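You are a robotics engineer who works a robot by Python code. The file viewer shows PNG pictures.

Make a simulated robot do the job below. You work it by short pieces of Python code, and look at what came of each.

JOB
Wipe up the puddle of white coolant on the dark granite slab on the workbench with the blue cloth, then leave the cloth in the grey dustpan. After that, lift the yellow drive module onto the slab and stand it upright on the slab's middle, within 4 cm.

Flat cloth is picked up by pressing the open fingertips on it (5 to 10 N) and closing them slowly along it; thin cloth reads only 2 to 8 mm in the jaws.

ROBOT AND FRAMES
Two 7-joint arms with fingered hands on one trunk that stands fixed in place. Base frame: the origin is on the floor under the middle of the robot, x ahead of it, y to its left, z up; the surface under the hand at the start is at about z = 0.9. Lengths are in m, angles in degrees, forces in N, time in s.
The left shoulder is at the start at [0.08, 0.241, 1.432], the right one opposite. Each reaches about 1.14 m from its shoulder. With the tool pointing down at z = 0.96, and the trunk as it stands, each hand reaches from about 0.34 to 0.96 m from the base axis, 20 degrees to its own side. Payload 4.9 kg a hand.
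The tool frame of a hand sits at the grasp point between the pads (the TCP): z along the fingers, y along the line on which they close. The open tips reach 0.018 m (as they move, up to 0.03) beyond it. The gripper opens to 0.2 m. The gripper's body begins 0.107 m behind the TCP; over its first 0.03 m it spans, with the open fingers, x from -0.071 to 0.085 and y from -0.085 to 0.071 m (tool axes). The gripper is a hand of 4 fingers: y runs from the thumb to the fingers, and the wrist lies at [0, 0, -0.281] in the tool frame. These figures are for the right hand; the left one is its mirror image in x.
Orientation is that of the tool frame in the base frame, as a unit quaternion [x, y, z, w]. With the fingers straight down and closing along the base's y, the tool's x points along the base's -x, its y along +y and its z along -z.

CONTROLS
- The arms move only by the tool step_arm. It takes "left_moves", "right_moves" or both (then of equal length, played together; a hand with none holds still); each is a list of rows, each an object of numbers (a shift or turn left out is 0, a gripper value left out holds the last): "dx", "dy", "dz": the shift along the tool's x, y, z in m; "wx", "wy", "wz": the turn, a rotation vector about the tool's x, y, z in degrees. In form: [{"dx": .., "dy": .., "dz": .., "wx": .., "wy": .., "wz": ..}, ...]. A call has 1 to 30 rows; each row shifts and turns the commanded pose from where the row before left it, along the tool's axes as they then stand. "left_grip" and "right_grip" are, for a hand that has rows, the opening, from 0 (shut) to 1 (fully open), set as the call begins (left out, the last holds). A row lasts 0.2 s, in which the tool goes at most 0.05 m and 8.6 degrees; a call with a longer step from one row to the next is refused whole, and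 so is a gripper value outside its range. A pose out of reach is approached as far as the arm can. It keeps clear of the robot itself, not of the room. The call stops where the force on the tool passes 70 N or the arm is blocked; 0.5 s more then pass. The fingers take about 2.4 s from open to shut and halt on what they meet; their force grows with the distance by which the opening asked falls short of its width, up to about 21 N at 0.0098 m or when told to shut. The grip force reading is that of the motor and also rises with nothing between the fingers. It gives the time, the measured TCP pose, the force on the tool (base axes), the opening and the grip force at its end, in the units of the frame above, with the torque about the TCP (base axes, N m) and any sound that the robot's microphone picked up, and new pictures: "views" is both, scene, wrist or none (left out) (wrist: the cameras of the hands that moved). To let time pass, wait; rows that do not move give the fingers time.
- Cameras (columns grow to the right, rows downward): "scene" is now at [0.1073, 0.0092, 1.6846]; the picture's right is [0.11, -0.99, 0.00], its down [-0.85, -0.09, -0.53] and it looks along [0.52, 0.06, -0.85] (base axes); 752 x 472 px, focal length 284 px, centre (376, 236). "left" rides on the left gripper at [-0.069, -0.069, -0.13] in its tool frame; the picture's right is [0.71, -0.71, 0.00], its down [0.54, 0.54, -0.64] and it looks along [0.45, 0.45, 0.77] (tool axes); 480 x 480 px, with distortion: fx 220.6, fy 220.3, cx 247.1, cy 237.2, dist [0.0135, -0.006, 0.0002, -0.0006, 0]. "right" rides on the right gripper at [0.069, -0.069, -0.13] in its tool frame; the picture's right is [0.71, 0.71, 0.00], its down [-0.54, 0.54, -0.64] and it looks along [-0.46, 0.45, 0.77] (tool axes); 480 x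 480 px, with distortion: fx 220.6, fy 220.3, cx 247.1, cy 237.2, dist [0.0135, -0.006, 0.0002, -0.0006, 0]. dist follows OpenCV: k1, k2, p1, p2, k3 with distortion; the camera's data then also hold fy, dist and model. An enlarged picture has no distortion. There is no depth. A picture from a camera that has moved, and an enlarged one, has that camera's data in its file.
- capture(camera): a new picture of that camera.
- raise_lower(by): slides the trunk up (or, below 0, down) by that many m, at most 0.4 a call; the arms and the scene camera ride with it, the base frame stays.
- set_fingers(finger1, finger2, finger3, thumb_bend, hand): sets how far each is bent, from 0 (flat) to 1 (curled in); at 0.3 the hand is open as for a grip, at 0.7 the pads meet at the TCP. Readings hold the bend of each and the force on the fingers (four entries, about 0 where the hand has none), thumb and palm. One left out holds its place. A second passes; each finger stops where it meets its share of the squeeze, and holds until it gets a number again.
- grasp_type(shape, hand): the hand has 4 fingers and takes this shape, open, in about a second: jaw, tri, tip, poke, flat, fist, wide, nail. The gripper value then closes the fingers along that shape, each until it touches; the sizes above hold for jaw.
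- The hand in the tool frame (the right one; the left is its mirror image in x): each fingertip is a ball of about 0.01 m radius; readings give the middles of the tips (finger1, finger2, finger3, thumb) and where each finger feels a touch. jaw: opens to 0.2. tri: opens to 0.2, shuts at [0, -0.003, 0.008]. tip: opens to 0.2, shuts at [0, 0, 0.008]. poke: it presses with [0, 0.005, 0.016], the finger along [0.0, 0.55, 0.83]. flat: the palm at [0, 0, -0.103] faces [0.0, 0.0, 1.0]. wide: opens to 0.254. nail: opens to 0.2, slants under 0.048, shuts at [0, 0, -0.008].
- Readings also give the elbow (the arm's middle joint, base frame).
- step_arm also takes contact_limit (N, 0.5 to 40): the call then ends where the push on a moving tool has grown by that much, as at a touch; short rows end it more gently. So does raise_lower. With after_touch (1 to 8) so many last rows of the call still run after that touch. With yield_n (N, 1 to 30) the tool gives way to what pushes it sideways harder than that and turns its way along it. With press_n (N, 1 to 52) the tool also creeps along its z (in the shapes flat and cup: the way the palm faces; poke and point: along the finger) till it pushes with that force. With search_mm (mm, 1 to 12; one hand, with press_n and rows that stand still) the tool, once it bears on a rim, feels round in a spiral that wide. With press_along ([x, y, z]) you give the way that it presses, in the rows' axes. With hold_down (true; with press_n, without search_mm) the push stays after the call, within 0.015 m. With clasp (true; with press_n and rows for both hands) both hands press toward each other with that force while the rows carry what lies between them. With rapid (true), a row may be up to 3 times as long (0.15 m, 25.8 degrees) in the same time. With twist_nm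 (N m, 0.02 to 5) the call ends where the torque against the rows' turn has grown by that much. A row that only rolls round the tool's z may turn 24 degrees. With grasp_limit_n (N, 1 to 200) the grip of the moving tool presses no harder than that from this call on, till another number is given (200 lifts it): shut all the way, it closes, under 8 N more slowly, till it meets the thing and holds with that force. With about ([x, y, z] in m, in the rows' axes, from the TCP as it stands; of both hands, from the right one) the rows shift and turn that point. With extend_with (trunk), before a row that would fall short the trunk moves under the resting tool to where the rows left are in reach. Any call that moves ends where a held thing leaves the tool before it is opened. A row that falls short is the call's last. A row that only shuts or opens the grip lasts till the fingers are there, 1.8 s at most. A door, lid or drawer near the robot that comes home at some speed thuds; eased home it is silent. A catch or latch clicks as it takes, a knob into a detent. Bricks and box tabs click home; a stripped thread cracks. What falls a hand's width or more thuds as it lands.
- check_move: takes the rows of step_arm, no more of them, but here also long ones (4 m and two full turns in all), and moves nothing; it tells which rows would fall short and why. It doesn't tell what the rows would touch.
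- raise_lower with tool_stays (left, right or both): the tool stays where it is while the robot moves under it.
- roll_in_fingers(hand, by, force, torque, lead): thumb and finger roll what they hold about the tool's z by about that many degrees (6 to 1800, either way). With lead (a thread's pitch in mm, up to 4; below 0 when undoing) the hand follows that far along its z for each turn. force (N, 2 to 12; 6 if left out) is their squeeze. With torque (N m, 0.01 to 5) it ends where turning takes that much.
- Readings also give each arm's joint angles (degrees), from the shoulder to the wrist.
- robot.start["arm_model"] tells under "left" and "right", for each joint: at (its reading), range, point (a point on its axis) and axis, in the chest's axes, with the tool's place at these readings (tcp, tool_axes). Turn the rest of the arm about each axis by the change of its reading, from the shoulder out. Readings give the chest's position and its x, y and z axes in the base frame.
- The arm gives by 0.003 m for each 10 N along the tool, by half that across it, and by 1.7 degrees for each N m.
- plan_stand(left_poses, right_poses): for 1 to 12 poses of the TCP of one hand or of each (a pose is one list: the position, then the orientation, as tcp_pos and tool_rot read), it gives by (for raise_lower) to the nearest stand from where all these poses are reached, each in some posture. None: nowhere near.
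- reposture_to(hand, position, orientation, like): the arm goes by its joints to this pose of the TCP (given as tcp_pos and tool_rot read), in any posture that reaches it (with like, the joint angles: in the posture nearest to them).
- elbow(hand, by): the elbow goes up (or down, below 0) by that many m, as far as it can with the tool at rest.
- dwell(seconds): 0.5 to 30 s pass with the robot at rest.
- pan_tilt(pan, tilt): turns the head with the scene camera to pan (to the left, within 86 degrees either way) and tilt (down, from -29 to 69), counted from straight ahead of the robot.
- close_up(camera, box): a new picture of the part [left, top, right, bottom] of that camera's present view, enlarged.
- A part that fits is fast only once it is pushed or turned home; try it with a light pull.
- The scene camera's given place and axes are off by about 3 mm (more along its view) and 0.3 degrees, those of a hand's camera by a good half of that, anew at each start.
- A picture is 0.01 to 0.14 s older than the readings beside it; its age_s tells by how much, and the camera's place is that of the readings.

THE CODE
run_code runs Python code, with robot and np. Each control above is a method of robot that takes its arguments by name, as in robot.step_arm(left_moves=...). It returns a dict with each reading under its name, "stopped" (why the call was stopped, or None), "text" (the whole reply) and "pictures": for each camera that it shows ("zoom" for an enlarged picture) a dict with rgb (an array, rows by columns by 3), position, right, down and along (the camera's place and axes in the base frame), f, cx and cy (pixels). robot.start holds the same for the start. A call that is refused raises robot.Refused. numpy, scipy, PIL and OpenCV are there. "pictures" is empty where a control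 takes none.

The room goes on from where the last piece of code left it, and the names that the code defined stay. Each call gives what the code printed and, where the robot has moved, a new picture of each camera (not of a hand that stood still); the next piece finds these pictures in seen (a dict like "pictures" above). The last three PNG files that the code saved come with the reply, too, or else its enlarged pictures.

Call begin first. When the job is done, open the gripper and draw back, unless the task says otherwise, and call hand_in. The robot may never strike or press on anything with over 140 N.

Request:
begin()

```text
The code runs in /workdir/runs/start0.
time: 0.0
left_tcp_pos: [0.6627, 0.4736, 1.2915]
left_tool_rot: [0.0, 1.0, -0.001, -0.001]
left_wrist_force: [-0.3, 0.2, 0.1]
left_ft_torque: [-0.01, -0.02, -0.02]
left_grip_width: 0.1999
left_gripper_force: 0.0
left_shape: jaw
left_bend: [0.3, 0.3, 0.3, 0.3]
left_finger forces: [0.1, 0.1, 0.0, 0.1, 0.0, 0.0]
left_fingertips: [[-0.11, -0.0007, 0.0079], [0.0005, 0.1095, 0.0082], [0.11, 0.0003, 0.0078], [-0.0002, -0.1101, 0.0081]]
left_joint angles: [63.8, 83.7, -64.9, 96.4, 86.0, -115.4, 120.2]
left_elbow: [0.3087, 0.625, 1.3992]
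right_tcp_pos: [0.7896, -0.195, 1.2767]
right_tool_rot: [0.001, 1.0, -0.001, -0.001]
right_wrist_force: [-0.1, -0.4, 0.2]
right_ft_torque: [0.0, -0.01, 0.01]
right_grip_width: 0.2001
right_gripper_force: 0.1
right_shape: jaw
right_bend: [0.3, 0.3, 0.3, 0.3]
right_finger forces: [0.0, 0.0, 0.0, 0.0, 0.0, 0.1]
right_fingertips: [[0.1085, -0.0007, 0.0086], [0.0009, 0.109, 0.0082], [-0.1085, -0.0003, 0.0085], [0.0008, -0.11, 0.0078]]
right_joint angles: [29.8, 82.2, -61.9, 79.4, 75.7, -115.5, -45.6]
right_elbow: [0.4849, -0.4319, 1.3934]
trunk travel left (down, up): [-0.45, 0.39]
chest position: [0.0074, 0.0006, 1.4306]
chest axes: [[1.0, -0.0002, -0.0052], [0.0002, 1.0, -0.0011], [0.0052, 0.0011, 1.0]]
head pan, tilt: [6.1, 58.0]
at 0 s; pictures: scene, right, left
```

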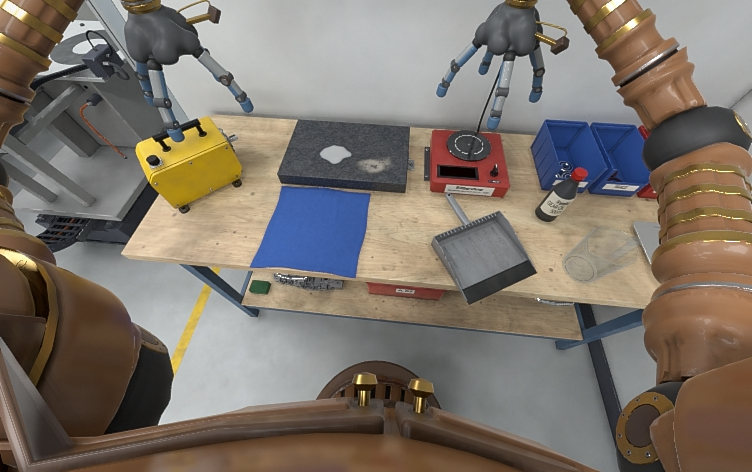

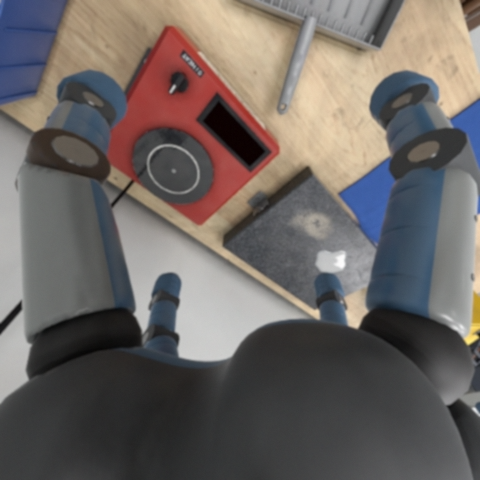

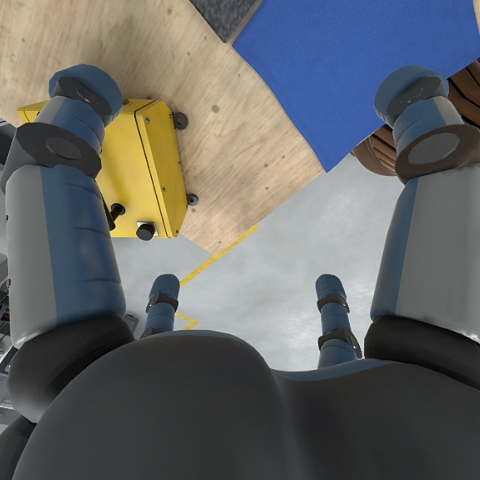

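```python
import numpy as np, cv2
from PIL import Image
print(robot.start.keys())
S=robot.start['pictures']
for k,v in S.items():
    print(k,{a:b for a,b in v.items() if a!='rgb'})
print(robot.start['arm_model'])
z1=robot.close_up(camera='scene',box=[120,90,280,230])
z2=robot.close_up(camera='scene',box=[240,100,430,290])
z3=robot.close_up(camera='scene',box=[410,170,560,320])
for i,z in enumerate([z1,z2,z3]):
    p=z['pictures']['zoom']; print(p['rgb'].shape,{a:b for a,b in p.items() if a!='rgb'})
    Image.fromarray(p['rgb']).save(f'z{i}.png')
```

```text
dict_keys(['stopped', 'text', 'time', 'left_tcp_pos', 'left_tool_rot', 'left_wrist_force', 'left_ft_torque', 'left_grip_width', 'left_gripper_force', 'left_shape', 'left_bend', 'left_finger forces', 'left_fingertips', 'left_joint angles', 'left_elbow', 'right_tcp_pos', 'right_tool_rot', 'right_wrist_force', 'right_ft_torque', 'right_grip_width', 'right_gripper_force', 'right_shape', 'right_bend', 'right_finger forces', 'right_fingertips', 'right_joint angles', 'right_elbow', 'trunk travel left (down, up)', 'chest position', 'chest axes', 'head pan, tilt', 'pictures', 'arm_model'])
scene {'position': array([0.1073, 0.0092, 1.6846]), 'right': array([ 1.061e-01, -9.944e-01,  6.000e-04]), 'down': array([-0.8459, -0.0905, -0.5257]), 'along': array([ 0.5227,  0.0553, -0.8507]), 'f': 283.6, 'cx': 376.0, 'cy': 236.0, 'age_s': 0.015}
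right {'position': array([ 0.7222, -0.2626,  1.4067]), 'right': array([-7.072e-01,  7.070e-01,  3.000e-04]), 'down': array([0.5428, 0.5427, 0.641 ]), 'along': array([ 0.4531,  0.4534, -0.7676]), 'f': 220.6, 'cx': 247.1, 'cy': 237.2, 'fy': 220.3, 'dist': array([ 0.0135, -0.006 ,  0.0002, -0.0006,  0.    ]), 'model': 'radial', 'age_s': 0.026}
left {'position': array([0.7311, 0.4043, 1.4212]), 'right': array([-0.7068, -0.7074,  0.0011]), 'down': array([-0.5409,  0.5415,  0.6435]), 'along': array([-0.4559,  0.4543, -0.7654]), 'f': 220.6, 'cx': 247.1, 'cy': 237.2, 'fy': 220.3, 'dist': array([ 0.0135, -0.006 ,  0.0002, -0.0006,  0.    ]), 'model': 'radial', 'age_s': 0.032}
{'left': {'at': [63.84, 83.74, -64.89, 96.4, 85.96, -115.37, 120.22], 'range': [[-107.0, 107.0], [-66.0, 124.0], [-147.0, 147.0], [2.0, 147.0], [-164.0, 164.0], [-115.0, 115.0], [-172.0, 172.0]], 'point': [[0.0719, 0.2392, 0.1111], [0.0725, 0.2393, 0.0008], [0.1314, 0.359, -0.0134], [0.3032, 0.6235, -0.0289], [0.4277, 0.5984, 0.0262], [0.6457, 0.4706, 0.1482], [0.6464, 0.4707, 0.0783]], 'axis': [[-0.0052, -0.0011, 1.0], [0.8976, -0.4409, 0.0042], [-0.4388, -0.8923, 0.1058], [0.342, -0.2747, -0.8986], [-0.7768, 0.4554, -0.4349], [-0.5033, -0.8641, -0.0058], [-0.0091, -0.0015, 1.0]], 'slides': [False, False, False, False, False, False, False], 'tcp': [0.6483, 0.471, -0.1325], 'tool_axes': [[-1.0, 0.0, -0.0091], [0.0, 1.0, 0.0015], [0.0091, 0.0015, -1.0]]}, 'right': {'at': [29.78, 82.19, -61.89, 79.41, 75.71, -115.54, -45.63], 'range': [[-107.0, 107.0], [-66.0, 124.0], [-147.0, 147.0], [2.0, 147.0], [-164.0, 164.0], [-115.0, 115.0], [-172.0, 172.0]], 'point': [[0.072, -0.2427, 0.1106], [0.0725, -0.2426, 0.0003], [0.188, -0.3086, -0.0175], [0.4777, -0.4322, -0.0393], [0.5937, -0.3746, 0.0096], [0.7736, -0.1976,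 0.1325], [0.7743, -0.1976, 0.0625]], 'axis': [[0.0052, 0.0011, -1.0], [-0.4967, -0.8679, -0.0036], [0.8605, -0.492, -0.132], [-0.1345, -0.4695, 0.8726], [0.6411, 0.6303, 0.4379], [0.699, -0.7151, 0.0059], [0.0095, 0.001, -1.0]], 'slides': [False, False, False, False, False, False, False], 'tcp': [0.7763, -0.1974, -0.1482], 'tool_axes': [[-1.0, 0.0003, -0.0095], [0.0003, 1.0, 0.001], [0.0095, 0.001, -1.0]]}}
(472, 752, 3) {'position': array([0.1073, 0.0092, 1.6846]), 'right': array([ 1.061e-01, -9.944e-01,  6.000e-04]), 'down': array([-0.8459, -0.0905, -0.5257]), 'along': array([ 0.5227,  0.0553, -0.8507]), 'f': 956.2, 'cx': 969.4, 'cy': 492.2, 'age_s': 0.015}
(472, 752, 3) {'position': array([0.1073, 0.0092, 1.6846]), 'right': array([ 1.061e-01, -9.944e-01,  6.000e-04]), 'down': array([-0.8459, -0.0905, -0.5257]), 'along': array([ 0.5227,  0.0553, -0.8507]), 'f': 704.6, 'cx': 477.9, 'cy': 337.9, 'age_s': 0.015}
(472, 752, 3) {'position': array([0.1073, 0.0092, 1.6846]), 'right': array([ 1.061e-01, -9.944e-01,  6.000e-04]), 'down': array([-0.8459, -0.0905, -0.5257]), 'along': array([ 0.5227,  0.0553, -0.8507]), 'f': 892.5, 'cx': 33.0, 'cy': 207.7, 'age_s': 0.015}
at 0 s; pictures: z0.png, z1.png, z2.png
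```

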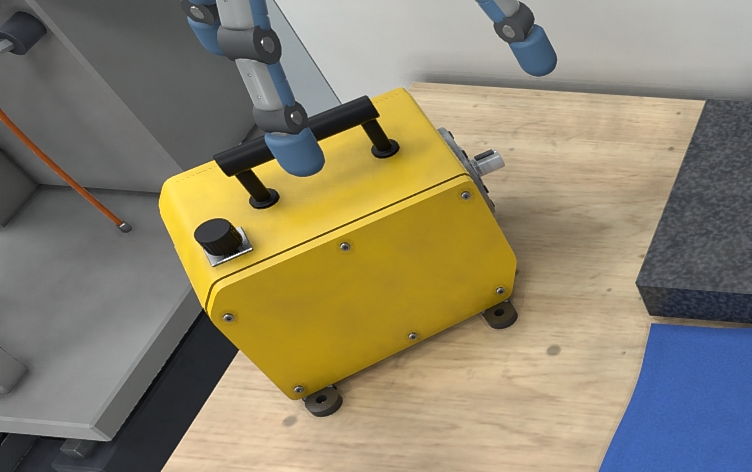

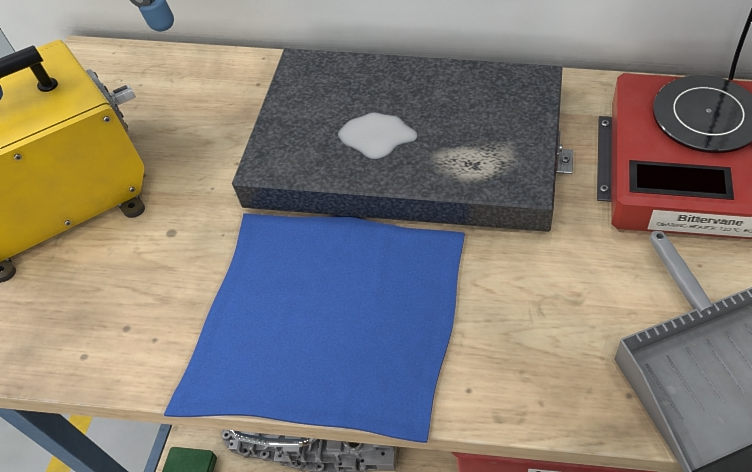

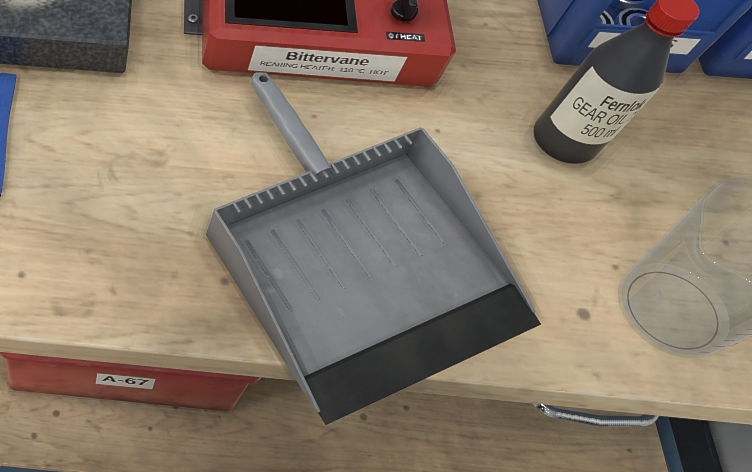

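```python
from scipy.spatial.transform import Rotation as Rot
def ray(p,u,v):
    fy=p.get('fy',p['f'])
    if 'dist' in p and p['dist'] is not None:
        K=np.array([[p['f'],0,p['cx']],[0,fy,p['cy']],[0,0,1]])
        x,y=cv2.undistortPoints(np.array([[[u,v]]],float),K,np.array(p['dist'],float))[0,0]
    else:
        x=(u-p['cx'])/p['f'];y=(v-p['cy'])/fy
    d=np.array(p['along'])+x*np.array(p['right'])+y*np.array(p['down'])
    return np.array(p['position']),d/np.linalg.norm(d)
def onz(p,u,v,z):
    o,d=ray(p,u,v); return o+d*(z-o[2])/d[2]
def tri(*obs):
    A=np.zeros((3,3));b=np.zeros(3);rs=[]
    for p,u,v in obs:
        o,d=ray(p,u,v);M=np.eye(3)-np.outer(d,d);A+=M;b+=M@o;rs.append((o,M))
    X=np.linalg.solve(A,b)
    return X.round(4),[round(float(np.linalg.norm(M@(X-o))),4) for o,M in rs]
def proj(p,X):
    d=np.array(X)-p['position'];z=d@p['along'];x=d@p['right']/z;y=d@p['down']/z
    if 'dist' in p:
        k1,k2,p1,p2,k3=p['dist'];r2=x*x+y*y;c=1+k1*r2+k2*r2*r2
        x,y=x*c+2*p1*x*y+p2*(r2+2*x*x),y*c+p1*(r2+2*y*y)+2*p2*x*y
    return np.array([p['cx']+p['f']*x,p['cy']+p.get('fy',p['f'])*y])
Z1,Z2,Z3=[z['pictures']['zoom'] for z in (z1,z2,z3)]
np.set_printoptions(precision=4,suppress=True)
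print('slab near right top',tri((Z2,555,207),(S['right'],309,167)))
print('slab far right top',tri((Z2,562,67),(S['right'],223,245)))
print('puddle',tri((Z2,377,135),(S['right'],331,261)))
print('cloth far right',tri((Z2,464,234),(S['right'],339,193)))
print('cloth far left',tri((Z2,244,214),(S['left'],232,45)))
print('cloth near left',tri((Z2,165,414),(S['left'],327,172)))
print('slab near left top',tri((Z2,233,184),(S['left'],224,42)))
print('dustpan handle',tri((Z3,262,78),(S['right'],283,107)))
print('knob',tri((Z1,215,233),(S['left'],144,232)))
print('foot',tri((Z1,323,399),(S['left'],193,200)), tri((Z1,500,313),(S['left'],180,121)))
a=robot.close_up(camera='left',box=[0,60,240,300])['pictures']['zoom']
b=robot.close_up(camera='right',box=[200,130,400,330])['pictures']['zoom']
Image.fromarray(a['rgb']).save('a.png');Image.fromarray(b['rgb']).save('b.png')
```

```text
slab near right top (array([ 0.765 , -0.0331,  0.9594]), [0.0093, 0.0093])
slab far right top (array([ 1.0512, -0.025 ,  0.9678]), [0.0052, 0.0052])
puddle (array([0.8793, 0.2382, 0.9621]), [0.0031, 0.0031])
cloth far right (array([0.7518, 0.0955, 0.9089]), [0.003, 0.003])
cloth far left (array([0.7543, 0.417 , 0.9135]), [0.0002, 0.0002])
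cloth near left (array([0.4354, 0.4251, 0.9094]), [0.0001, 0.0001])
slab near left top (array([0.7634, 0.4214, 0.9641]), [0.0005, 0.0005])
dustpan handle (array([ 0.7302, -0.1654,  0.9666]), [0.0018, 0.0018])
knob (array([0.6802, 0.7482, 1.0759]), [0.0022, 0.0022])
foot (array([0.6199, 0.7155, 0.9158]), [0.0011, 0.0011]) (array([0.7501, 0.5808, 0.916 ]), [0.0008, 0.0008])
at 0 s; pictures: a.png, b.png
```

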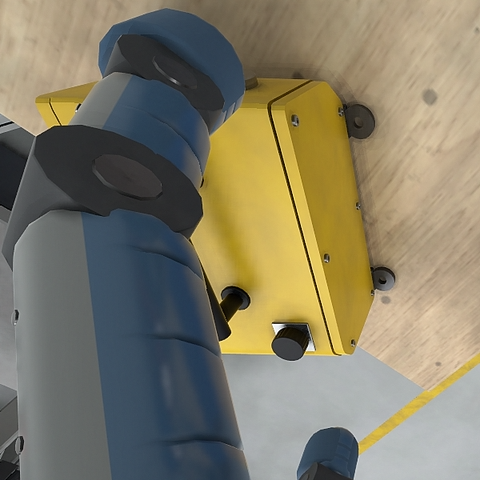

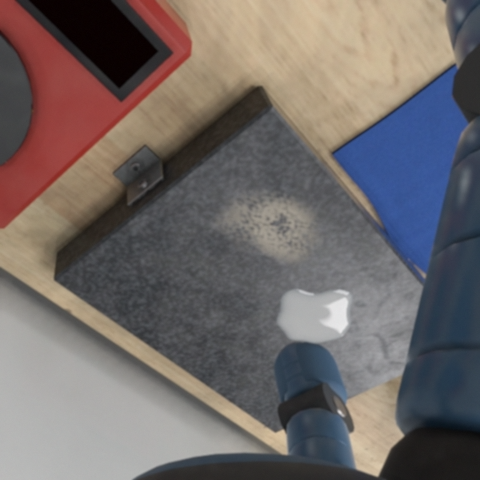

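```python
for n,uv in dict(nl=(233,184),nr=(555,207),fr=(562,67),fl=(285,49),pl=(338,136),pr=(417,134),pf=(378,113),pn=(374,158),stain=(472,162)).items(): print(n,onz(Z2,*uv,0.961))
for n,uv in dict(nl=(165,414),nr=(428,441),fr=(464,234),fl=(244,214)).items(): print('cloth',n,onz(Z2,*uv,0.909))
for n,uv in dict(lipl=(326,423),lipr=(540,323),backl=(208,235),inl=(228,227),inr=(412,153)).items(): print('pan',n,onz(Z3,*uv,0.909))
for n,uv in dict(tl=(215,209),tr=(422,128)).items(): print('pan',n,onz(Z3,*uv,0.955))
print(onz(Z3,566,137,0.909),onz(Z3,674,310,0.909))
for uv in [(122,256),(655,309),(225,116),(530,133)]: print('table',onz(S['scene'],*uv,0.908))
z=robot.close_up(camera='scene',box=[310,130,410,195])['pictures']['zoom']
Image.fromarray(z['rgb']).save('a.png')
z=robot.close_up(camera='scene',box=[410,100,680,300])['pictures']['zoom']
Image.fromarray(z['rgb']).save('b.png')
```

```text
nl [0.7665 0.4228 0.961 ]
nr [ 0.7718 -0.0261  0.961 ]
fr [ 1.0675 -0.0227  0.961 ]
fl [1.0646 0.4245 0.961 ]
pl [0.8762 0.2972 0.961 ]
pr [0.8927 0.1826 0.961 ]
pf [0.9312 0.2478 0.961 ]
pn [0.8374 0.2364 0.961 ]
stain [0.8445 0.0959 0.961 ]
cloth nl [0.4356 0.4254 0.909 ]
cloth nr [0.4345 0.1032 0.909 ]
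cloth fr [0.7547 0.0977 0.909 ]
cloth fl [0.7579 0.4196 0.909 ]
pan lipl [ 0.3878 -0.2233  0.909 ]
pan lipr [ 0.5074 -0.4311  0.909 ]
pan backl [ 0.5705 -0.1183  0.909 ]
pan inl [ 0.582  -0.1383  0.909 ]
pan inr [ 0.6946 -0.3334  0.909 ]
pan tl [ 0.5727 -0.1173  0.955 ]
pan tr [ 0.6925 -0.3268  0.955 ]
[ 0.7336 -0.5004  0.909 ] [ 0.5349 -0.5609  0.909 ]
table [0.429  0.8306 0.908 ]
table [ 0.4299 -0.7365  0.908 ]
table [1.1255 0.779  0.908 ]
table [ 1.1525 -0.5229  0.908 ]
at 0 s; pictures: a.png, b.png
```

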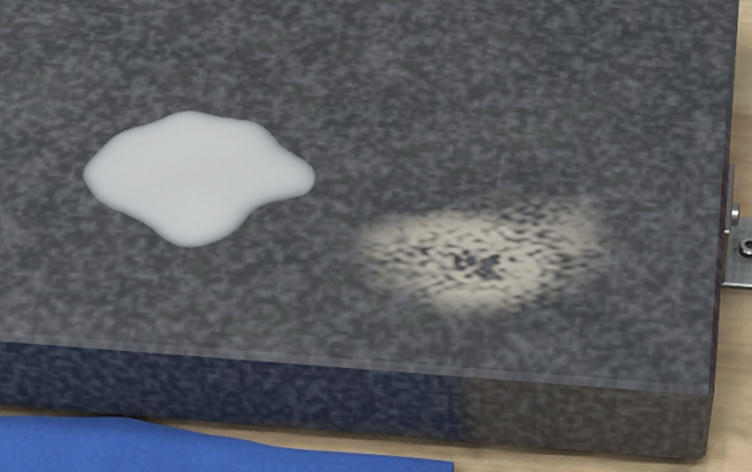

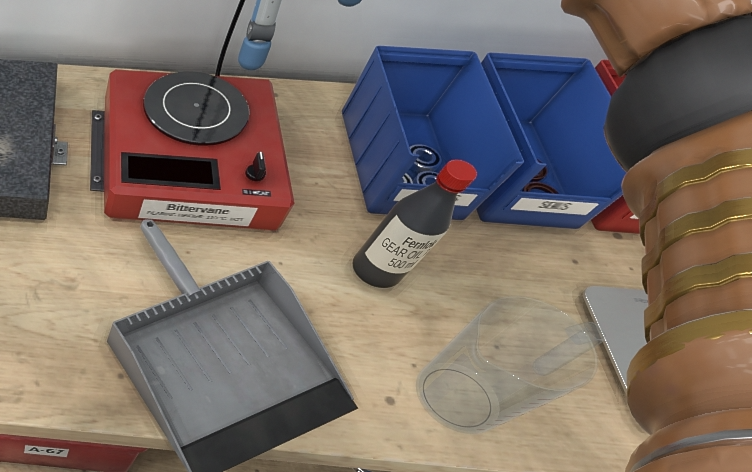

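```python
last=dict(robot.start)
def upd(r):
    global last
    for k,v in r.items():
        if k!='pictures': last[k]=v
    return r
def pose(h='left'):
    return np.array(last[h+'_tcp_pos'],float),Rot.from_quat(last[h+'_tool_rot'])
DOWN=Rot.from_quat([0,1,0,0])
def Rz(a): return Rot.from_euler('z',a,degrees=True)
def mkrows(p0,R0,wps,step=0.03,ang=6):
    rows=[];p=np.array(p0,float);R=R0
    for p1,R1 in wps:
        p1=np.array(p1,float)
        if R1 is None:R1=R
        rv=(R.inv()*R1).as_rotvec()
        n=max(1,int(np.ceil(max(np.linalg.norm(p1-p)/step,np.degrees(np.linalg.norm(rv))/ang)-1e-6)))
        d=(p1-p)/n;dr=Rot.from_rotvec(rv/n)
        for i in range(n):
            l=R.inv().apply(d);w=np.degrees(rv/n)
            rows.append(dict(dx=float(l[0]),dy=float(l[1]),dz=float(l[2]),wx=float(w[0]),wy=float(w[1]),wz=float(w[2])))
            R=R*dr
        p=p1;R=R1
    return rows
def show(r,h='left'):
    print('t',r.get('time'),'stop',r.get('stopped'),'| pos',r.get(h+'_tcp_pos'),'rot',r.get(h+'_tool_rot'),'F',r.get(h+'_wrist_force'),'T',r.get(h+'_ft_torque'),'w',r.get(h+'_grip_width'),'gf',r.get(h+'_gripper_force'),'ff',r.get(h+'_finger forces'),'q',r.get(h+'_joint angles'),'elb',r.get(h+'_elbow'))
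    for k in r:
        if 'sound' in k or 'hear' in k: print(k,r[k])
def path(wps,h='left',step=0.03,ang=6,grip=None,quiet=False,**kw):
    p,R=pose(h);rows=mkrows(p,R,wps,step,ang)
    for i in range(0,len(rows),30):
        a={h+'_moves':rows[i:i+30]}
        if grip is not None:a[h+'_grip']=grip
        r=upd(robot.step_arm(**a,**kw))
        if r['stopped']:break
    if not quiet: show(r,h)
    return r
def goto(p,R=None,**kw): return path([(p,R)],**kw)
def chk(wps,h='left'):
    p,R=pose(h);rows=mkrows(p,R,wps,0.2,45)
    print(robot.check_move(**{h+'_moves':rows})['text'])
q=list(DOWN.as_quat())
print(robot.plan_stand(left_poses=[[0.596,0.26,0.92]+q,[0.96,0.30,0.975]+q,[0.96,0.17,0.975]+q,[0.885,0.24,1.2]+q,[0.56,-0.27,1.2]+q,[0.56,-0.27,0.97]+q])['text'])
chk([([0.596,0.26,1.05],DOWN),([0.596,0.26,0.92],DOWN),([0.596,0.26,1.2],DOWN),([0.885,0.24,1.2],DOWN),([0.885,0.24,0.975],DOWN),([0.96,0.17,0.975],DOWN),([0.885,0.24,1.2],DOWN),([0.56,0.1,1.2],DOWN),([0.56,-0.27,1.2],DOWN),([0.56,-0.27,0.97],DOWN)])
r=path([([0.61,0.30,1.2],DOWN),([0.596,0.261,1.03],DOWN)])
print(r['text'])
```

```text
by: None
left hand would fall short: row 10, 11 (row 10: the arm is stretched; short by 0.045 m and 0.0 degrees; another posture of the arm reaches the last pose; with extend_with the robot looks for a place from which the rows are in reach)
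left fingertips at the last pose, as now bent (base frame): [[0.668, -0.27, 0.962], [0.558, -0.16, 0.962], [0.448, -0.27, 0.961], [0.558, -0.38, 0.961]]
t 3.7 stop None | pos [0.5955, 0.2599, 1.0302] rot [-0.001, 1.0, 0.002, 0.002] F [-0.6, 0.4, 0.7] T [0.02, 0.03, -0.02] w 0.1999 gf 0.0 ff [0.1, 0.0, 0.0, 0.1, 0.0, 0.0] q [58.3, 79.6, -98.8, 116.8, 76.2, -86.9, 149.7] elb [0.3435, 0.5919, 1.3462]
time: 3.7
left_tcp_pos: [0.5955, 0.2599, 1.0302]
left_tool_rot: [-0.001, 1.0, 0.002, 0.002]
left_wrist_force: [-0.6, 0.4, 0.7]
left_ft_torque: [0.02, 0.03, -0.02]
left_grip_width: 0.1999
left_gripper_force: 0.0
left_shape: jaw
left_bend: [0.3, 0.3, 0.3, 0.3]
left_finger forces: [0.1, 0.0, 0.0, 0.1, 0.0, 0.0]
left_fingertips: [[-0.11, -0.0007, 0.0079], [0.0005, 0.1095, 0.0082], [0.11, 0.0003, 0.0078], [-0.0002, -0.1101, 0.0081]]
left_joint angles: [58.3, 79.6, -98.8, 116.8, 76.2, -86.9, 149.7]
left_elbow: [0.3435, 0.5919, 1.3462]
right_tcp_pos: [0.7896, -0.1955, 1.2766]
right_tool_rot: [0.001, 1.0, -0.001, -0.001]
right_wrist_force: [0.1, -0.1, 0.0]
right_ft_torque: [0.01, 0.03, 0.0]
right_grip_width: 0.2001
right_gripper_force: 0.2
right_shape: jaw
right_bend: [0.3, 0.3, 0.3, 0.3]
right_finger forces: [0.0, 0.1, 0.0, 0.0, 0.0, 0.0]
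right_fingertips: [[0.1085, -0.0007, 0.0086], [0.0009, 0.109, 0.0082], [-0.1085, -0.0003, 0.0085], [0.0008, -0.11, 0.0078]]
right_joint angles: [29.6, 81.9, -61.6, 79.4, 75.3, -115.8, -45.7]
right_elbow: [0.486, -0.4278, 1.3883]
left joints allow a turn about the tool's z of: [320.0, -30.0]
trunk travel left (down, up): [-0.45, 0.39]
chest position: [0.0083, 0.0011, 1.4327]
chest axes: [[1.0, 0.0, -0.0052], [0.0, 1.0, -0.0006], [0.0052, 0.0006, 1.0]]
head pan, tilt: [6.1, 58.0]
at 4 s; pictures: scene, left
```

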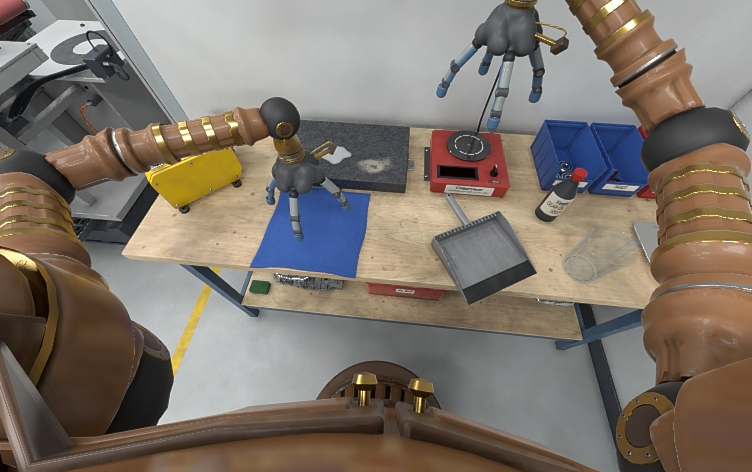

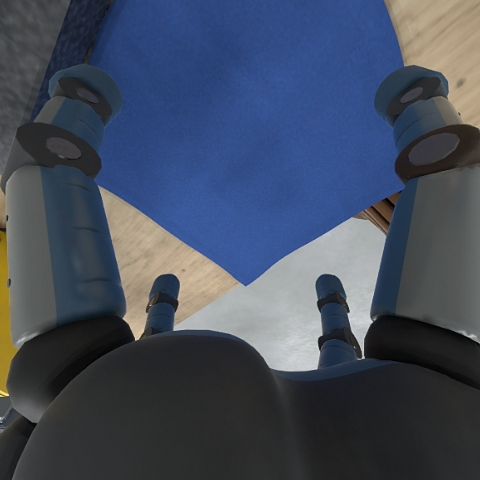

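```python
def still(n=3,h='left',grip=None,quiet=False,**kw):
    a={h+'_moves':[dict(dx=0,dy=0,dz=0)]*n}
    if grip is not None:a[h+'_grip']=grip
    r=upd(robot.step_arm(**a,**kw))
    if not quiet: show(r,h)
    return r
r=still(4,grip=0.6);print(r['left_fingertips'],r['left_bend'])
r=goto([0.596,0.261,0.96],DOWN)
r=goto([0.596,0.261,0.92],DOWN,step=0.004,contact_limit=4)
print(r['text'])
```

```text
t 6.7 stop None | pos [0.5955, 0.26, 1.0302] rot [0.0, 1.0, 0.002, 0.001] F [-0.1, -0.4, -0.1] T [-0.01, -0.01, 0.03] w 0.1199 gf 0.1 ff [0.1, 0.0, 0.0, 0.0, 0.1, 0.0] q [58.3, 79.6, -98.8, 116.8, 76.2, -86.9, 149.7] elb [0.3435, 0.5919, 1.3462]
[[-0.0692, 0.0012, 0.0087], [-0.0002, 0.0682, 0.0081], [0.0706, 0.0004, 0.0071], [0.0, -0.07, 0.0076]] [0.46, 0.46, 0.46, 0.46]
t 7.7 stop None | pos [0.5956, 0.2615, 0.9595] rot [-0.001, 1.0, 0.002, 0.001] F [0.1, -0.3, 0.5] T [0.02, 0.02, 0.01] w 0.1201 gf 0.0 ff [0.1, 0.0, 0.0, 0.0, 0.0, 0.1] q [58.2, 75.6, -104.8, 113.4, 70.4, -82.6, 148.4] elb [0.3415, 0.5854, 1.3138]
t 10.0 stop None | pos [0.5952, 0.2614, 0.9227] rot [-0.001, 1.0, -0.003, 0.0] F [0.4, -0.7, 2.6] T [0.06, 0.01, 0.01] w 0.1201 gf 0.0 ff [0.0, 0.0, 0.1, 0.0, 0.1, 0.0] q [58.2, 73.1, -107.6, 110.8, 67.6, -80.1, 147.2] elb [0.3377, 0.5823, 1.2893]
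time: 10.0
left_tcp_pos: [0.5952, 0.2614, 0.9227]
left_tool_rot: [-0.001, 1.0, -0.003, 0.0]
left_wrist_force: [0.4, -0.7, 2.6]
left_ft_torque: [0.06, 0.01, 0.01]
left_grip_width: 0.1201
left_gripper_force: 0.0
left_shape: jaw
left_bend: [0.46, 0.46, 0.46, 0.46]
left_finger forces: [0.0, 0.0, 0.1, 0.0, 0.1, 0.0]
left_fingertips: [[-0.0692, 0.0012, 0.0087], [-0.0002, 0.0682, 0.0081], [0.0706, 0.0004, 0.0071], [0.0, -0.07, 0.0076]]
left_joint angles: [58.2, 73.1, -107.6, 110.8, 67.6, -80.1, 147.2]
left_elbow: [0.3377, 0.5823, 1.2893]
right_tcp_pos: [0.7893, -0.1949, 1.2751]
right_tool_rot: [0.001, 1.0, -0.001, -0.001]
right_wrist_force: [-0.1, 0.5, 1.0]
right_ft_torque: [-0.01, 0.03, -0.02]
right_grip_width: 0.2001
right_gripper_force: 0.0
right_shape: jaw
right_bend: [0.3, 0.3, 0.3, 0.3]
right_finger forces: [0.0, 0.0, 0.1, 0.0, 0.0, 0.0]
right_fingertips: [[0.1085, -0.0007, 0.0086], [0.0009, 0.109, 0.0082], [-0.1085, -0.0003, 0.0085], [0.0008, -0.11, 0.0078]]
right_joint angles: [29.6, 82.0, -61.6, 79.4, 75.4, -115.8, -45.7]
right_elbow: [0.4817, -0.4315, 1.3892]
left joints allow a turn about the tool's z of: [320.0, -50.0]
trunk travel left (down, up): [-0.45, 0.39]
chest position: [0.0086, 0.001, 1.4324]
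chest axes: [[1.0, 0.0, -0.0051], [0.0, 1.0, -0.0005], [0.0051, 0.0005, 1.0]]
head pan, tilt: [6.1, 58.0]
at 10 s; pictures: scene, left
```

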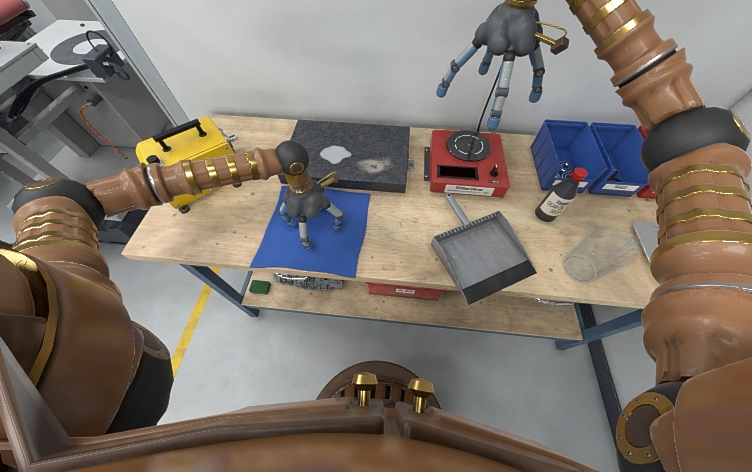

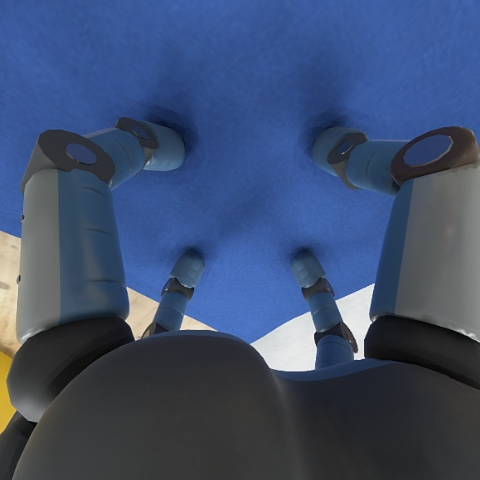

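```python
r=still(5,press_n=8)
for g in [0.5,0.4,0.3,0.2,0.1,0.0]:
    r=still(4,grip=g,press_n=8);print(r['left_fingertips'])
r=still(4)
print(r['text'])
```

```text
t 11.1 stop None | pos [0.5945, 0.2603, 0.9223] rot [0.0, 1.0, -0.001, 0.0] F [-1.1, -0.5, 7.3] T [0.07, 0.04, 0.01] w 0.1201 gf 0.0 ff [0.0, 0.0, 0.1, 0.0, 0.1, 0.1] q [58.0, 73.0, -107.6, 110.6, 67.5, -80.1, 147.2] elb [0.3378, 0.5826, 1.2885]
t 12.4 stop None | pos [0.5953, 0.2606, 0.9176] rot [0.0, 1.0, -0.002, 0.0] F [0.0, -0.5, 1.2] T [-0.05, -0.03, -0.01] w 0.0817 gf 5.4 ff [0.1, 0.0, 0.0, 0.0, 0.1, 0.1] q [58.0, 72.8, -107.7, 110.4, 67.4, -79.9, 147.1] elb [0.336, 0.579, 1.287]
[[-0.0421, 0.0003, 0.004], [0.0, 0.0418, 0.0041], [0.0398, 0.0, 0.0039], [0.0002, -0.0456, 0.0046]]
t 14.6 stop None | pos [0.5944, 0.2602, 0.9218] rot [0.0, 1.0, -0.002, 0.001] F [0.0, -0.3, 9.8] T [0.06, -0.05, -0.01] w 0.0802 gf 0.1 ff [0.0, 0.1, 0.0, 0.1, 0.0, 0.0] q [58.1, 72.9, -107.6, 110.7, 67.3, -80.0, 147.2] elb [0.3358, 0.5794, 1.2869]
[[-0.0501, -0.0003, 0.0084], [0.0006, 0.0506, 0.008], [0.0516, 0.0002, 0.0076], [0.0003, -0.0513, 0.0082]]
t 15.9 stop None | pos [0.5946, 0.2611, 0.9192] rot [0.0, 1.0, -0.003, 0.0] F [-0.8, -0.5, 1.4] T [-0.02, -0.01, 0.01] w 0.0528 gf 2.7 ff [0.0, 0.0, 0.1, 0.0, 0.0, 0.1] q [58.1, 72.8, -107.7, 110.5, 67.3, -79.9, 147.1] elb [0.3358, 0.5785, 1.2856]
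[[-0.03, 0.0, 0.0039], [-0.0001, 0.0293, 0.0036], [0.0277, 0.0006, 0.004], [-0.0002, -0.0289, 0.0049]]
t 18.4 stop None | pos [0.5949, 0.2612, 0.9194] rot [0.0, 1.0, -0.003, 0.001] F [0.2, -0.2, 11.8] T [-0.02, 0.03, 0.02] w 0.0356 gf 1.3 ff [0.0, 0.0, 0.1, 0.1, 0.0, 0.0] q [58.2, 72.7, -107.6, 110.5, 67.2, -79.9, 147.0] elb [0.3358, 0.5785, 1.2856]
[[-0.0252, -0.0004, 0.0061], [-0.0005, 0.0247, 0.0065], [0.023, 0.0003, 0.0062], [0.0005, -0.022, 0.0052]]
t 19.6 stop None | pos [0.5971, 0.26, 0.9188] rot [0.001, 1.0, -0.003, 0.0] F [1.0, -0.8, 7.1] T [-0.07, -0.02, 0.06] w 0.0326 gf 21.0 ff [0.0, 0.0, 0.0, 0.0, 0.1, 0.0] q [58.2, 72.5, -107.7, 110.4, 67.0, -79.8, 147.0] elb [0.3348, 0.5794, 1.2891]
[[-0.018, 0.001, 0.0026], [-0.0012, 0.0174, 0.0035], [0.0169, 0.0003, 0.003], [0.0, -0.0176, 0.0043]]
t 20.6 stop None | pos [0.5971, 0.26, 0.9187] rot [0.001, 1.0, -0.003, 0.0] F [1.5, -0.3, 7.5] T [-0.09, 0.0, 0.04] w 0.0325 gf 20.6 ff [0.0, 0.1, 0.1, 0.0, 0.0, 0.0] q [58.1, 72.5, -107.7, 110.4, 67.0, -79.9, 147.0] elb [0.3348, 0.5794, 1.2891]
[[-0.018, 0.001, 0.0026], [-0.0012, 0.0174, 0.0035], [0.0169, 0.0003, 0.003], [0.0, -0.0176, 0.0043]]
t 21.5 stop None | pos [0.5971, 0.26, 0.9187] rot [0.001, 1.0, -0.003, 0.0] F [1.0, 0.3, 7.4] T [-0.06, -0.02, -0.01] w 0.0325 gf 20.7 ff [0.0, 0.1, 0.0, 0.1, 0.0, 0.0] q [58.1, 72.5, -107.7, 110.4, 67.0, -79.9, 147.0] elb [0.3348, 0.5794, 1.2891]
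time: 21.5
left_tcp_pos: [0.5971, 0.26, 0.9187]
left_tool_rot: [0.001, 1.0, -0.003, 0.0]
left_wrist_force: [1.0, 0.3, 7.4]
left_mean force: [1.14, -0.82, 7.76]
left_ft_torque: [-0.06, -0.02, -0.01]
left_grip_width: 0.0325
left_gripper_force: 20.7
left_shape: jaw
left_bend: [0.69, 0.69, 0.69, 0.65]
left_finger forces: [0.0, 0.1, 0.0, 0.1, 0.0, 0.0]
left_fingertips: [[-0.018, 0.001, 0.0026], [-0.0012, 0.0174, 0.0035], [0.0169, 0.0003, 0.003], [0.0, -0.0176, 0.0043]]
left_joint angles: [58.1, 72.5, -107.7, 110.4, 67.0, -79.9, 147.0]
left_elbow: [0.3348, 0.5794, 1.2891]
right_tcp_pos: [0.7891, -0.1952, 1.2752]
right_tool_rot: [0.001, 1.0, -0.001, -0.001]
right_wrist_force: [0.1, -0.6, -0.3]
right_mean force: [-0.13, -0.07, -0.34]
right_ft_torque: [-0.01, 0.01, 0.03]
right_grip_width: 0.2001
right_gripper_force: 0.2
right_shape: jaw
right_bend: [0.3, 0.3, 0.3, 0.3]
right_finger forces: [0.0, 0.0, 0.0, 0.0, 0.0, 0.0]
right_fingertips: [[0.1085, -0.0007, 0.0086], [0.0009, 0.109, 0.0082], [-0.1085, -0.0003, 0.0085], [0.0008, -0.11, 0.0078]]
right_joint angles: [29.6, 82.0, -61.6, 79.3, 75.3, -115.8, -45.7]
right_elbow: [0.4849, -0.4302, 1.3904]
left joints allow a turn about the tool's z of: [320.0, -50.0]
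trunk travel left (down, up): [-0.45, 0.39]
chest position: [0.0066, 0.0002, 1.4326]
chest axes: [[1.0, 0.0, -0.0047], [0.0, 1.0, -0.0003], [0.0047, 0.0003, 1.0]]
head pan, tilt: [6.1, 58.0]
at 22 s; pictures: scene, left
```

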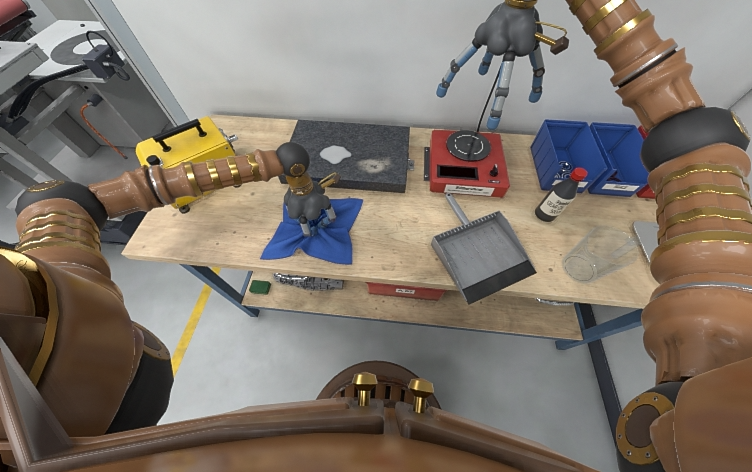

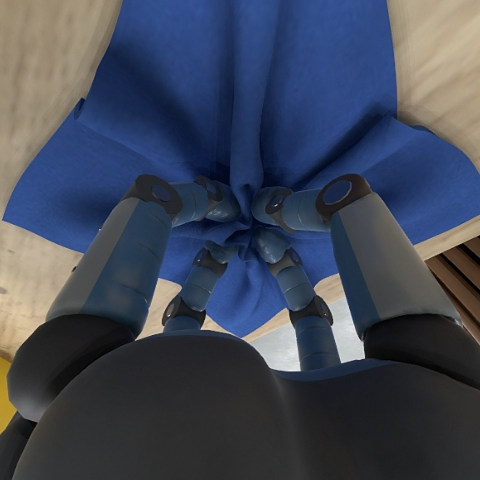

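```python
r=goto([0.597,0.26,0.97],DOWN,step=0.008)
r=goto([0.597,0.26,1.19],DOWN,step=0.02)
print(r['left_fingertips'])
```

```text
t 23.4 stop None | pos [0.595, 0.2608, 0.9642] rot [-0.001, 1.0, 0.0, -0.001] F [0.5, 0.3, -0.1] T [-0.01, 0.02, 0.05] w 0.0315 gf 21.1 ff [0.1, 0.0, 0.0, 0.0, 0.0, 0.1] q [58.3, 75.5, -104.2, 113.5, 70.7, -83.2, 148.3] elb [0.3393, 0.5841, 1.3102]
t 26.2 stop None | pos [0.5971, 0.2594, 1.1907] rot [0.0, 1.0, 0.0, 0.0] F [-0.1, 0.5, 0.0] T [-0.03, 0.01, 0.02] w 0.0315 gf 21.4 ff [0.0, 0.0, 0.1, 0.0, 0.0, 0.0] q [57.7, 89.1, -83.7, 118.6, 91.9, -96.0, 150.9] elb [0.3525, 0.5982, 1.4307]
[[-0.018, 0.001, 0.0026], [-0.0002, 0.0176, 0.0024], [0.0174, 0.0006, 0.0038], [0.0, -0.0176, 0.0043]]
at 27 s; pictures: scene, left
```

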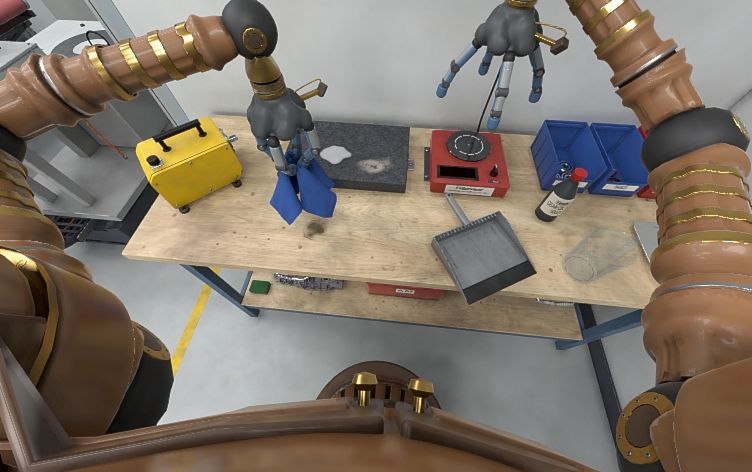

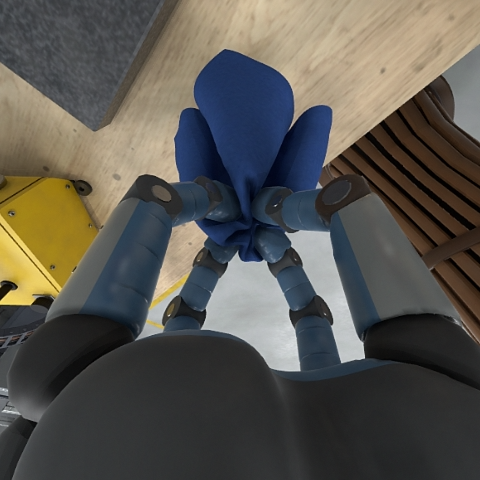

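```python
def zoom(cam,box,name='a.png'):
    z=robot.close_up(camera=cam,box=box)['pictures']['zoom'];Image.fromarray(z['rgb']).save(name);return z
za=zoom('scene',[230,110,400,260],'a.png')
zb=zoom('right',[250,150,450,350],'b.png')
def Ry(a): return Rot.from_euler('y',a,degrees=True)
def Rx(a): return Rot.from_euler('x',a,degrees=True)
for t in [0,6,10,14]:
    Rt=Ry(-t)*DOWN
    print(t,Rt.apply([0,0,1]))
    chk([([0.885,0.24,1.19],Rt),([0.885,0.24,0.975],Rt),([0.96,0.17,0.975],Rt),([0.96,0.31,0.975],Rt),([0.81,0.31,0.975],Rt)])
```

```text
0 [ 0.  0. -1.]
left hand would fall short: row 5, 6 (row 5: the arm is stretched; short by 0.045 m and 0.0 degrees; another posture of the arm reaches the last pose; with extend_with the robot looks for a place from which the rows are in reach)
left fingertips at the last pose, as now bent (base frame): [[0.828, 0.31, 0.972], [0.81, 0.328, 0.972], [0.793, 0.309, 0.972], [0.81, 0.293, 0.971]]
6 [ 0.1045  0.     -0.9945]
left hand would fall short: row 5, 6 (row 5: the arm is stretched; short by 0.008 m and 0.0 degrees; another posture of the arm reaches the last pose; with extend_with the robot looks for a place from which the rows are in reach)
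left fingertips at the last pose, as now bent (base frame): [[0.828, 0.31, 0.974], [0.81, 0.328, 0.972], [0.793, 0.309, 0.97], [0.81, 0.293, 0.971]]
10 [ 0.1736  0.     -0.9848]
every row is in reach
left fingertips at the last pose, as now bent (base frame): [[0.828, 0.31, 0.975], [0.811, 0.328, 0.972], [0.794, 0.309, 0.969], [0.811, 0.293, 0.971]]
14 [ 0.2419  0.     -0.9703]
every row is in reach
left fingertips at the last pose, as now bent (base frame): [[0.828, 0.31, 0.977], [0.811, 0.328, 0.972], [0.794, 0.309, 0.968], [0.811, 0.293, 0.971]]
at 27 s; pictures: scene, a.png, b.png
```

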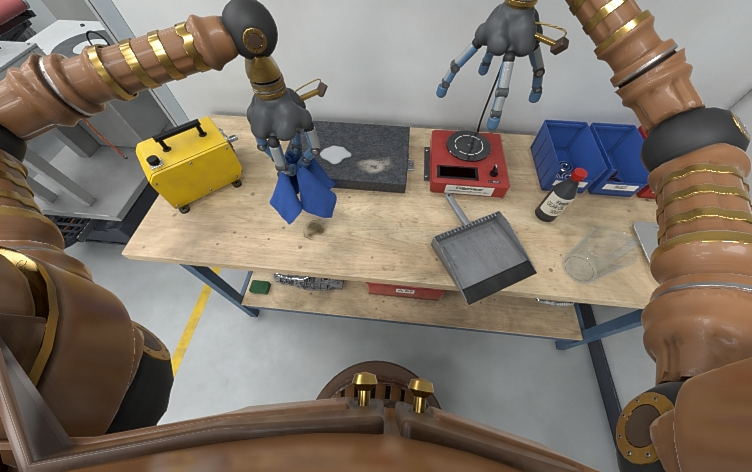

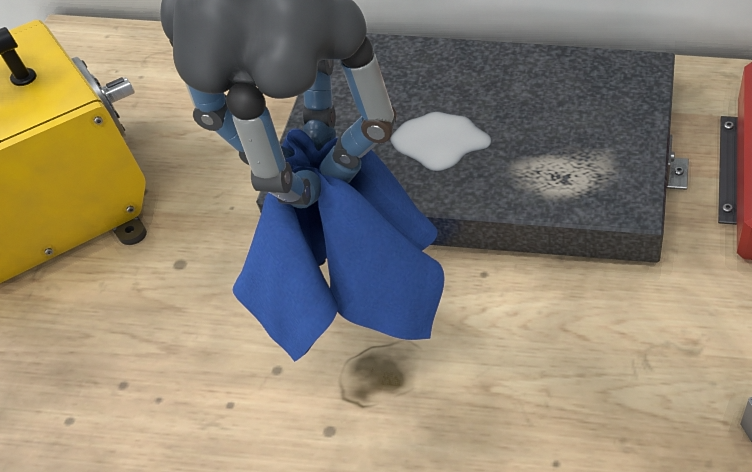

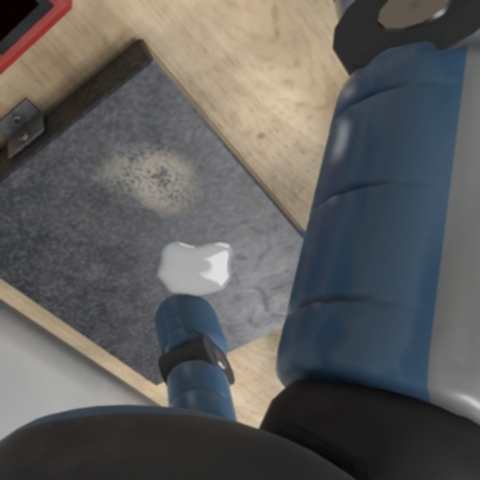

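```python
r=upd(robot.raise_lower(by=-0.08,tool_stays='left'));show(r);show(r,'right')
RT=Ry(-7)*DOWN
chk([([0.885,0.24,1.19],RT),([0.885,0.24,0.975],RT),([0.96,0.17,0.975],RT),([0.96,0.31,0.975],RT),([0.81,0.31,0.975],RT)])
r=goto([0.885,0.24,1.18],RT,step=0.025)
r=goto([0.885,0.24,1.08],RT,step=0.012)
```

```text
t 29.0 stop None | pos [0.5972, 0.2596, 1.191] rot [0.0, 1.0, 0.0, -0.001] F [0.4, -0.6, -0.2] T [-0.02, 0.06, 0.01] w 0.0314 gf 20.8 ff [0.0, 0.0, 0.1, 0.1, 0.0, 0.1] q [57.1, 94.7, -77.0, 116.5, 99.9, -99.5, 150.7] elb [0.3566, 0.5965, 1.4033]
t 29.0 stop None | pos [0.7903, -0.1956, 1.1961] rot [0.001, 1.0, -0.001, -0.001] F [-0.6, -1.3, -0.1] T [0.01, -0.02, 0.01] w 0.2001 gf 0.1 ff [0.0, 0.0, 0.0, 0.1, 0.0, 0.0] q [29.8, 82.1, -62.1, 79.5, 75.7, -115.4, -45.6] elb [0.4853, -0.4331, 1.3144]
every row is in reach
left fingertips at the last pose, as now bent (base frame): [[0.828, 0.31, 0.973], [0.811, 0.328, 0.971], [0.793, 0.309, 0.969], [0.81, 0.293, 0.971]]
t 32.7 stop None | pos [0.8848, 0.2397, 1.179] rot [0.003, 0.998, -0.001, 0.058] F [-0.4, 0.4, -1.2] T [0.02, 0.07, 0.05] w 0.0314 gf 21.1 ff [0.0, 0.0, 0.0, 0.1, 0.0, 0.1] q [31.2, 95.9, -84.5, 65.0, 89.1, -91.6, 123.7] elb [0.4836, 0.4348, 1.4103]
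t 36.7 stop None | pos [0.8873, 0.2401, 1.0829] rot [-0.003, 0.998, 0.001, 0.067] F [1.3, 0.0, 0.8] T [-0.03, 0.15, 0.07] w 0.0313 gf 21.1 ff [0.0, 0.1, 0.1, 0.1, 0.1, 0.0] q [32.2, 88.0, -86.9, 67.5, 82.2, -85.7, 125.8] elb [0.4808, 0.4437, 1.3515]
at 37 s; pictures: scene, right, left
```

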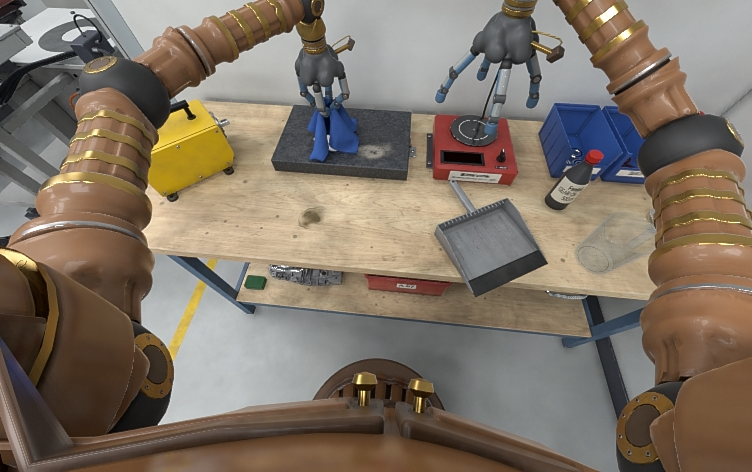

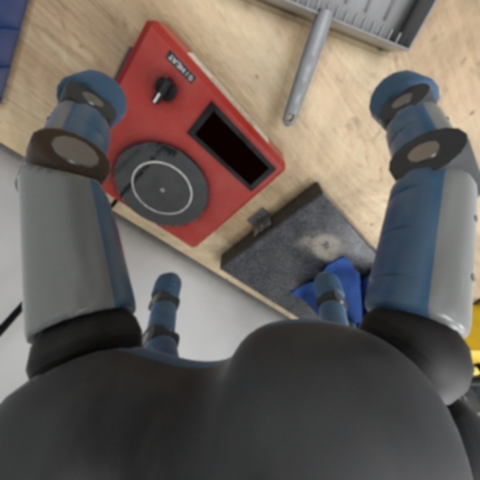

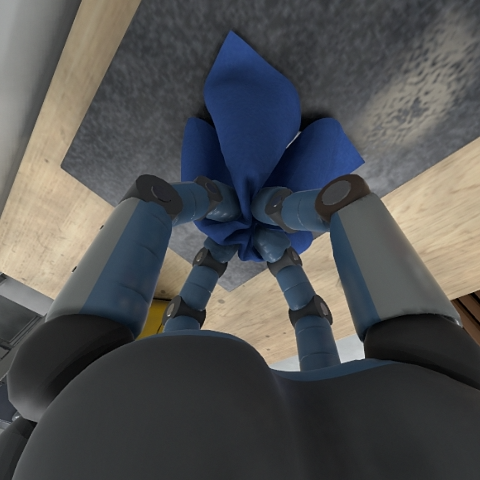

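```python
r=goto([0.885,0.24,1.01],RT,step=0.01,contact_limit=6)
r=goto([0.885,0.24,0.965],RT,step=0.004,contact_limit=4)
za=zoom('scene',[260,80,420,200],'a.png')
```

```text
t 41.0 stop None | pos [0.8821, 0.24, 1.0085] rot [0.0, 0.998, 0.0, 0.058] F [0.2, -0.1, 0.5] T [-0.04, 0.02, 0.03] w 0.0313 gf 20.6 ff [0.0, 0.1, 0.1, 0.0, 0.0, 0.0] q [31.9, 82.7, -89.2, 66.3, 79.0, -82.0, 124.9] elb [0.478, 0.4408, 1.3161]
t 42.6 stop stopped in row 6 (left hand): the force on the tool changed by as much as was asked; the commanded pose now lies on the row's line, as far along as the tool got | pos [0.8837, 0.2403, 0.9963] rot [0.0, 0.998, 0.0, 0.058] F [-0.9, -0.6, 3.5] T [0.01, 0.06, 0.0] w 0.0314 gf 21.1 ff [0.0, 0.0, 0.1, 0.0, 0.0, 0.0] q [31.4, 81.7, -89.1, 65.3, 78.1, -81.5, 124.4] elb [0.4815, 0.4346, 1.3039]
at 43 s; pictures: scene, left, a.png
```

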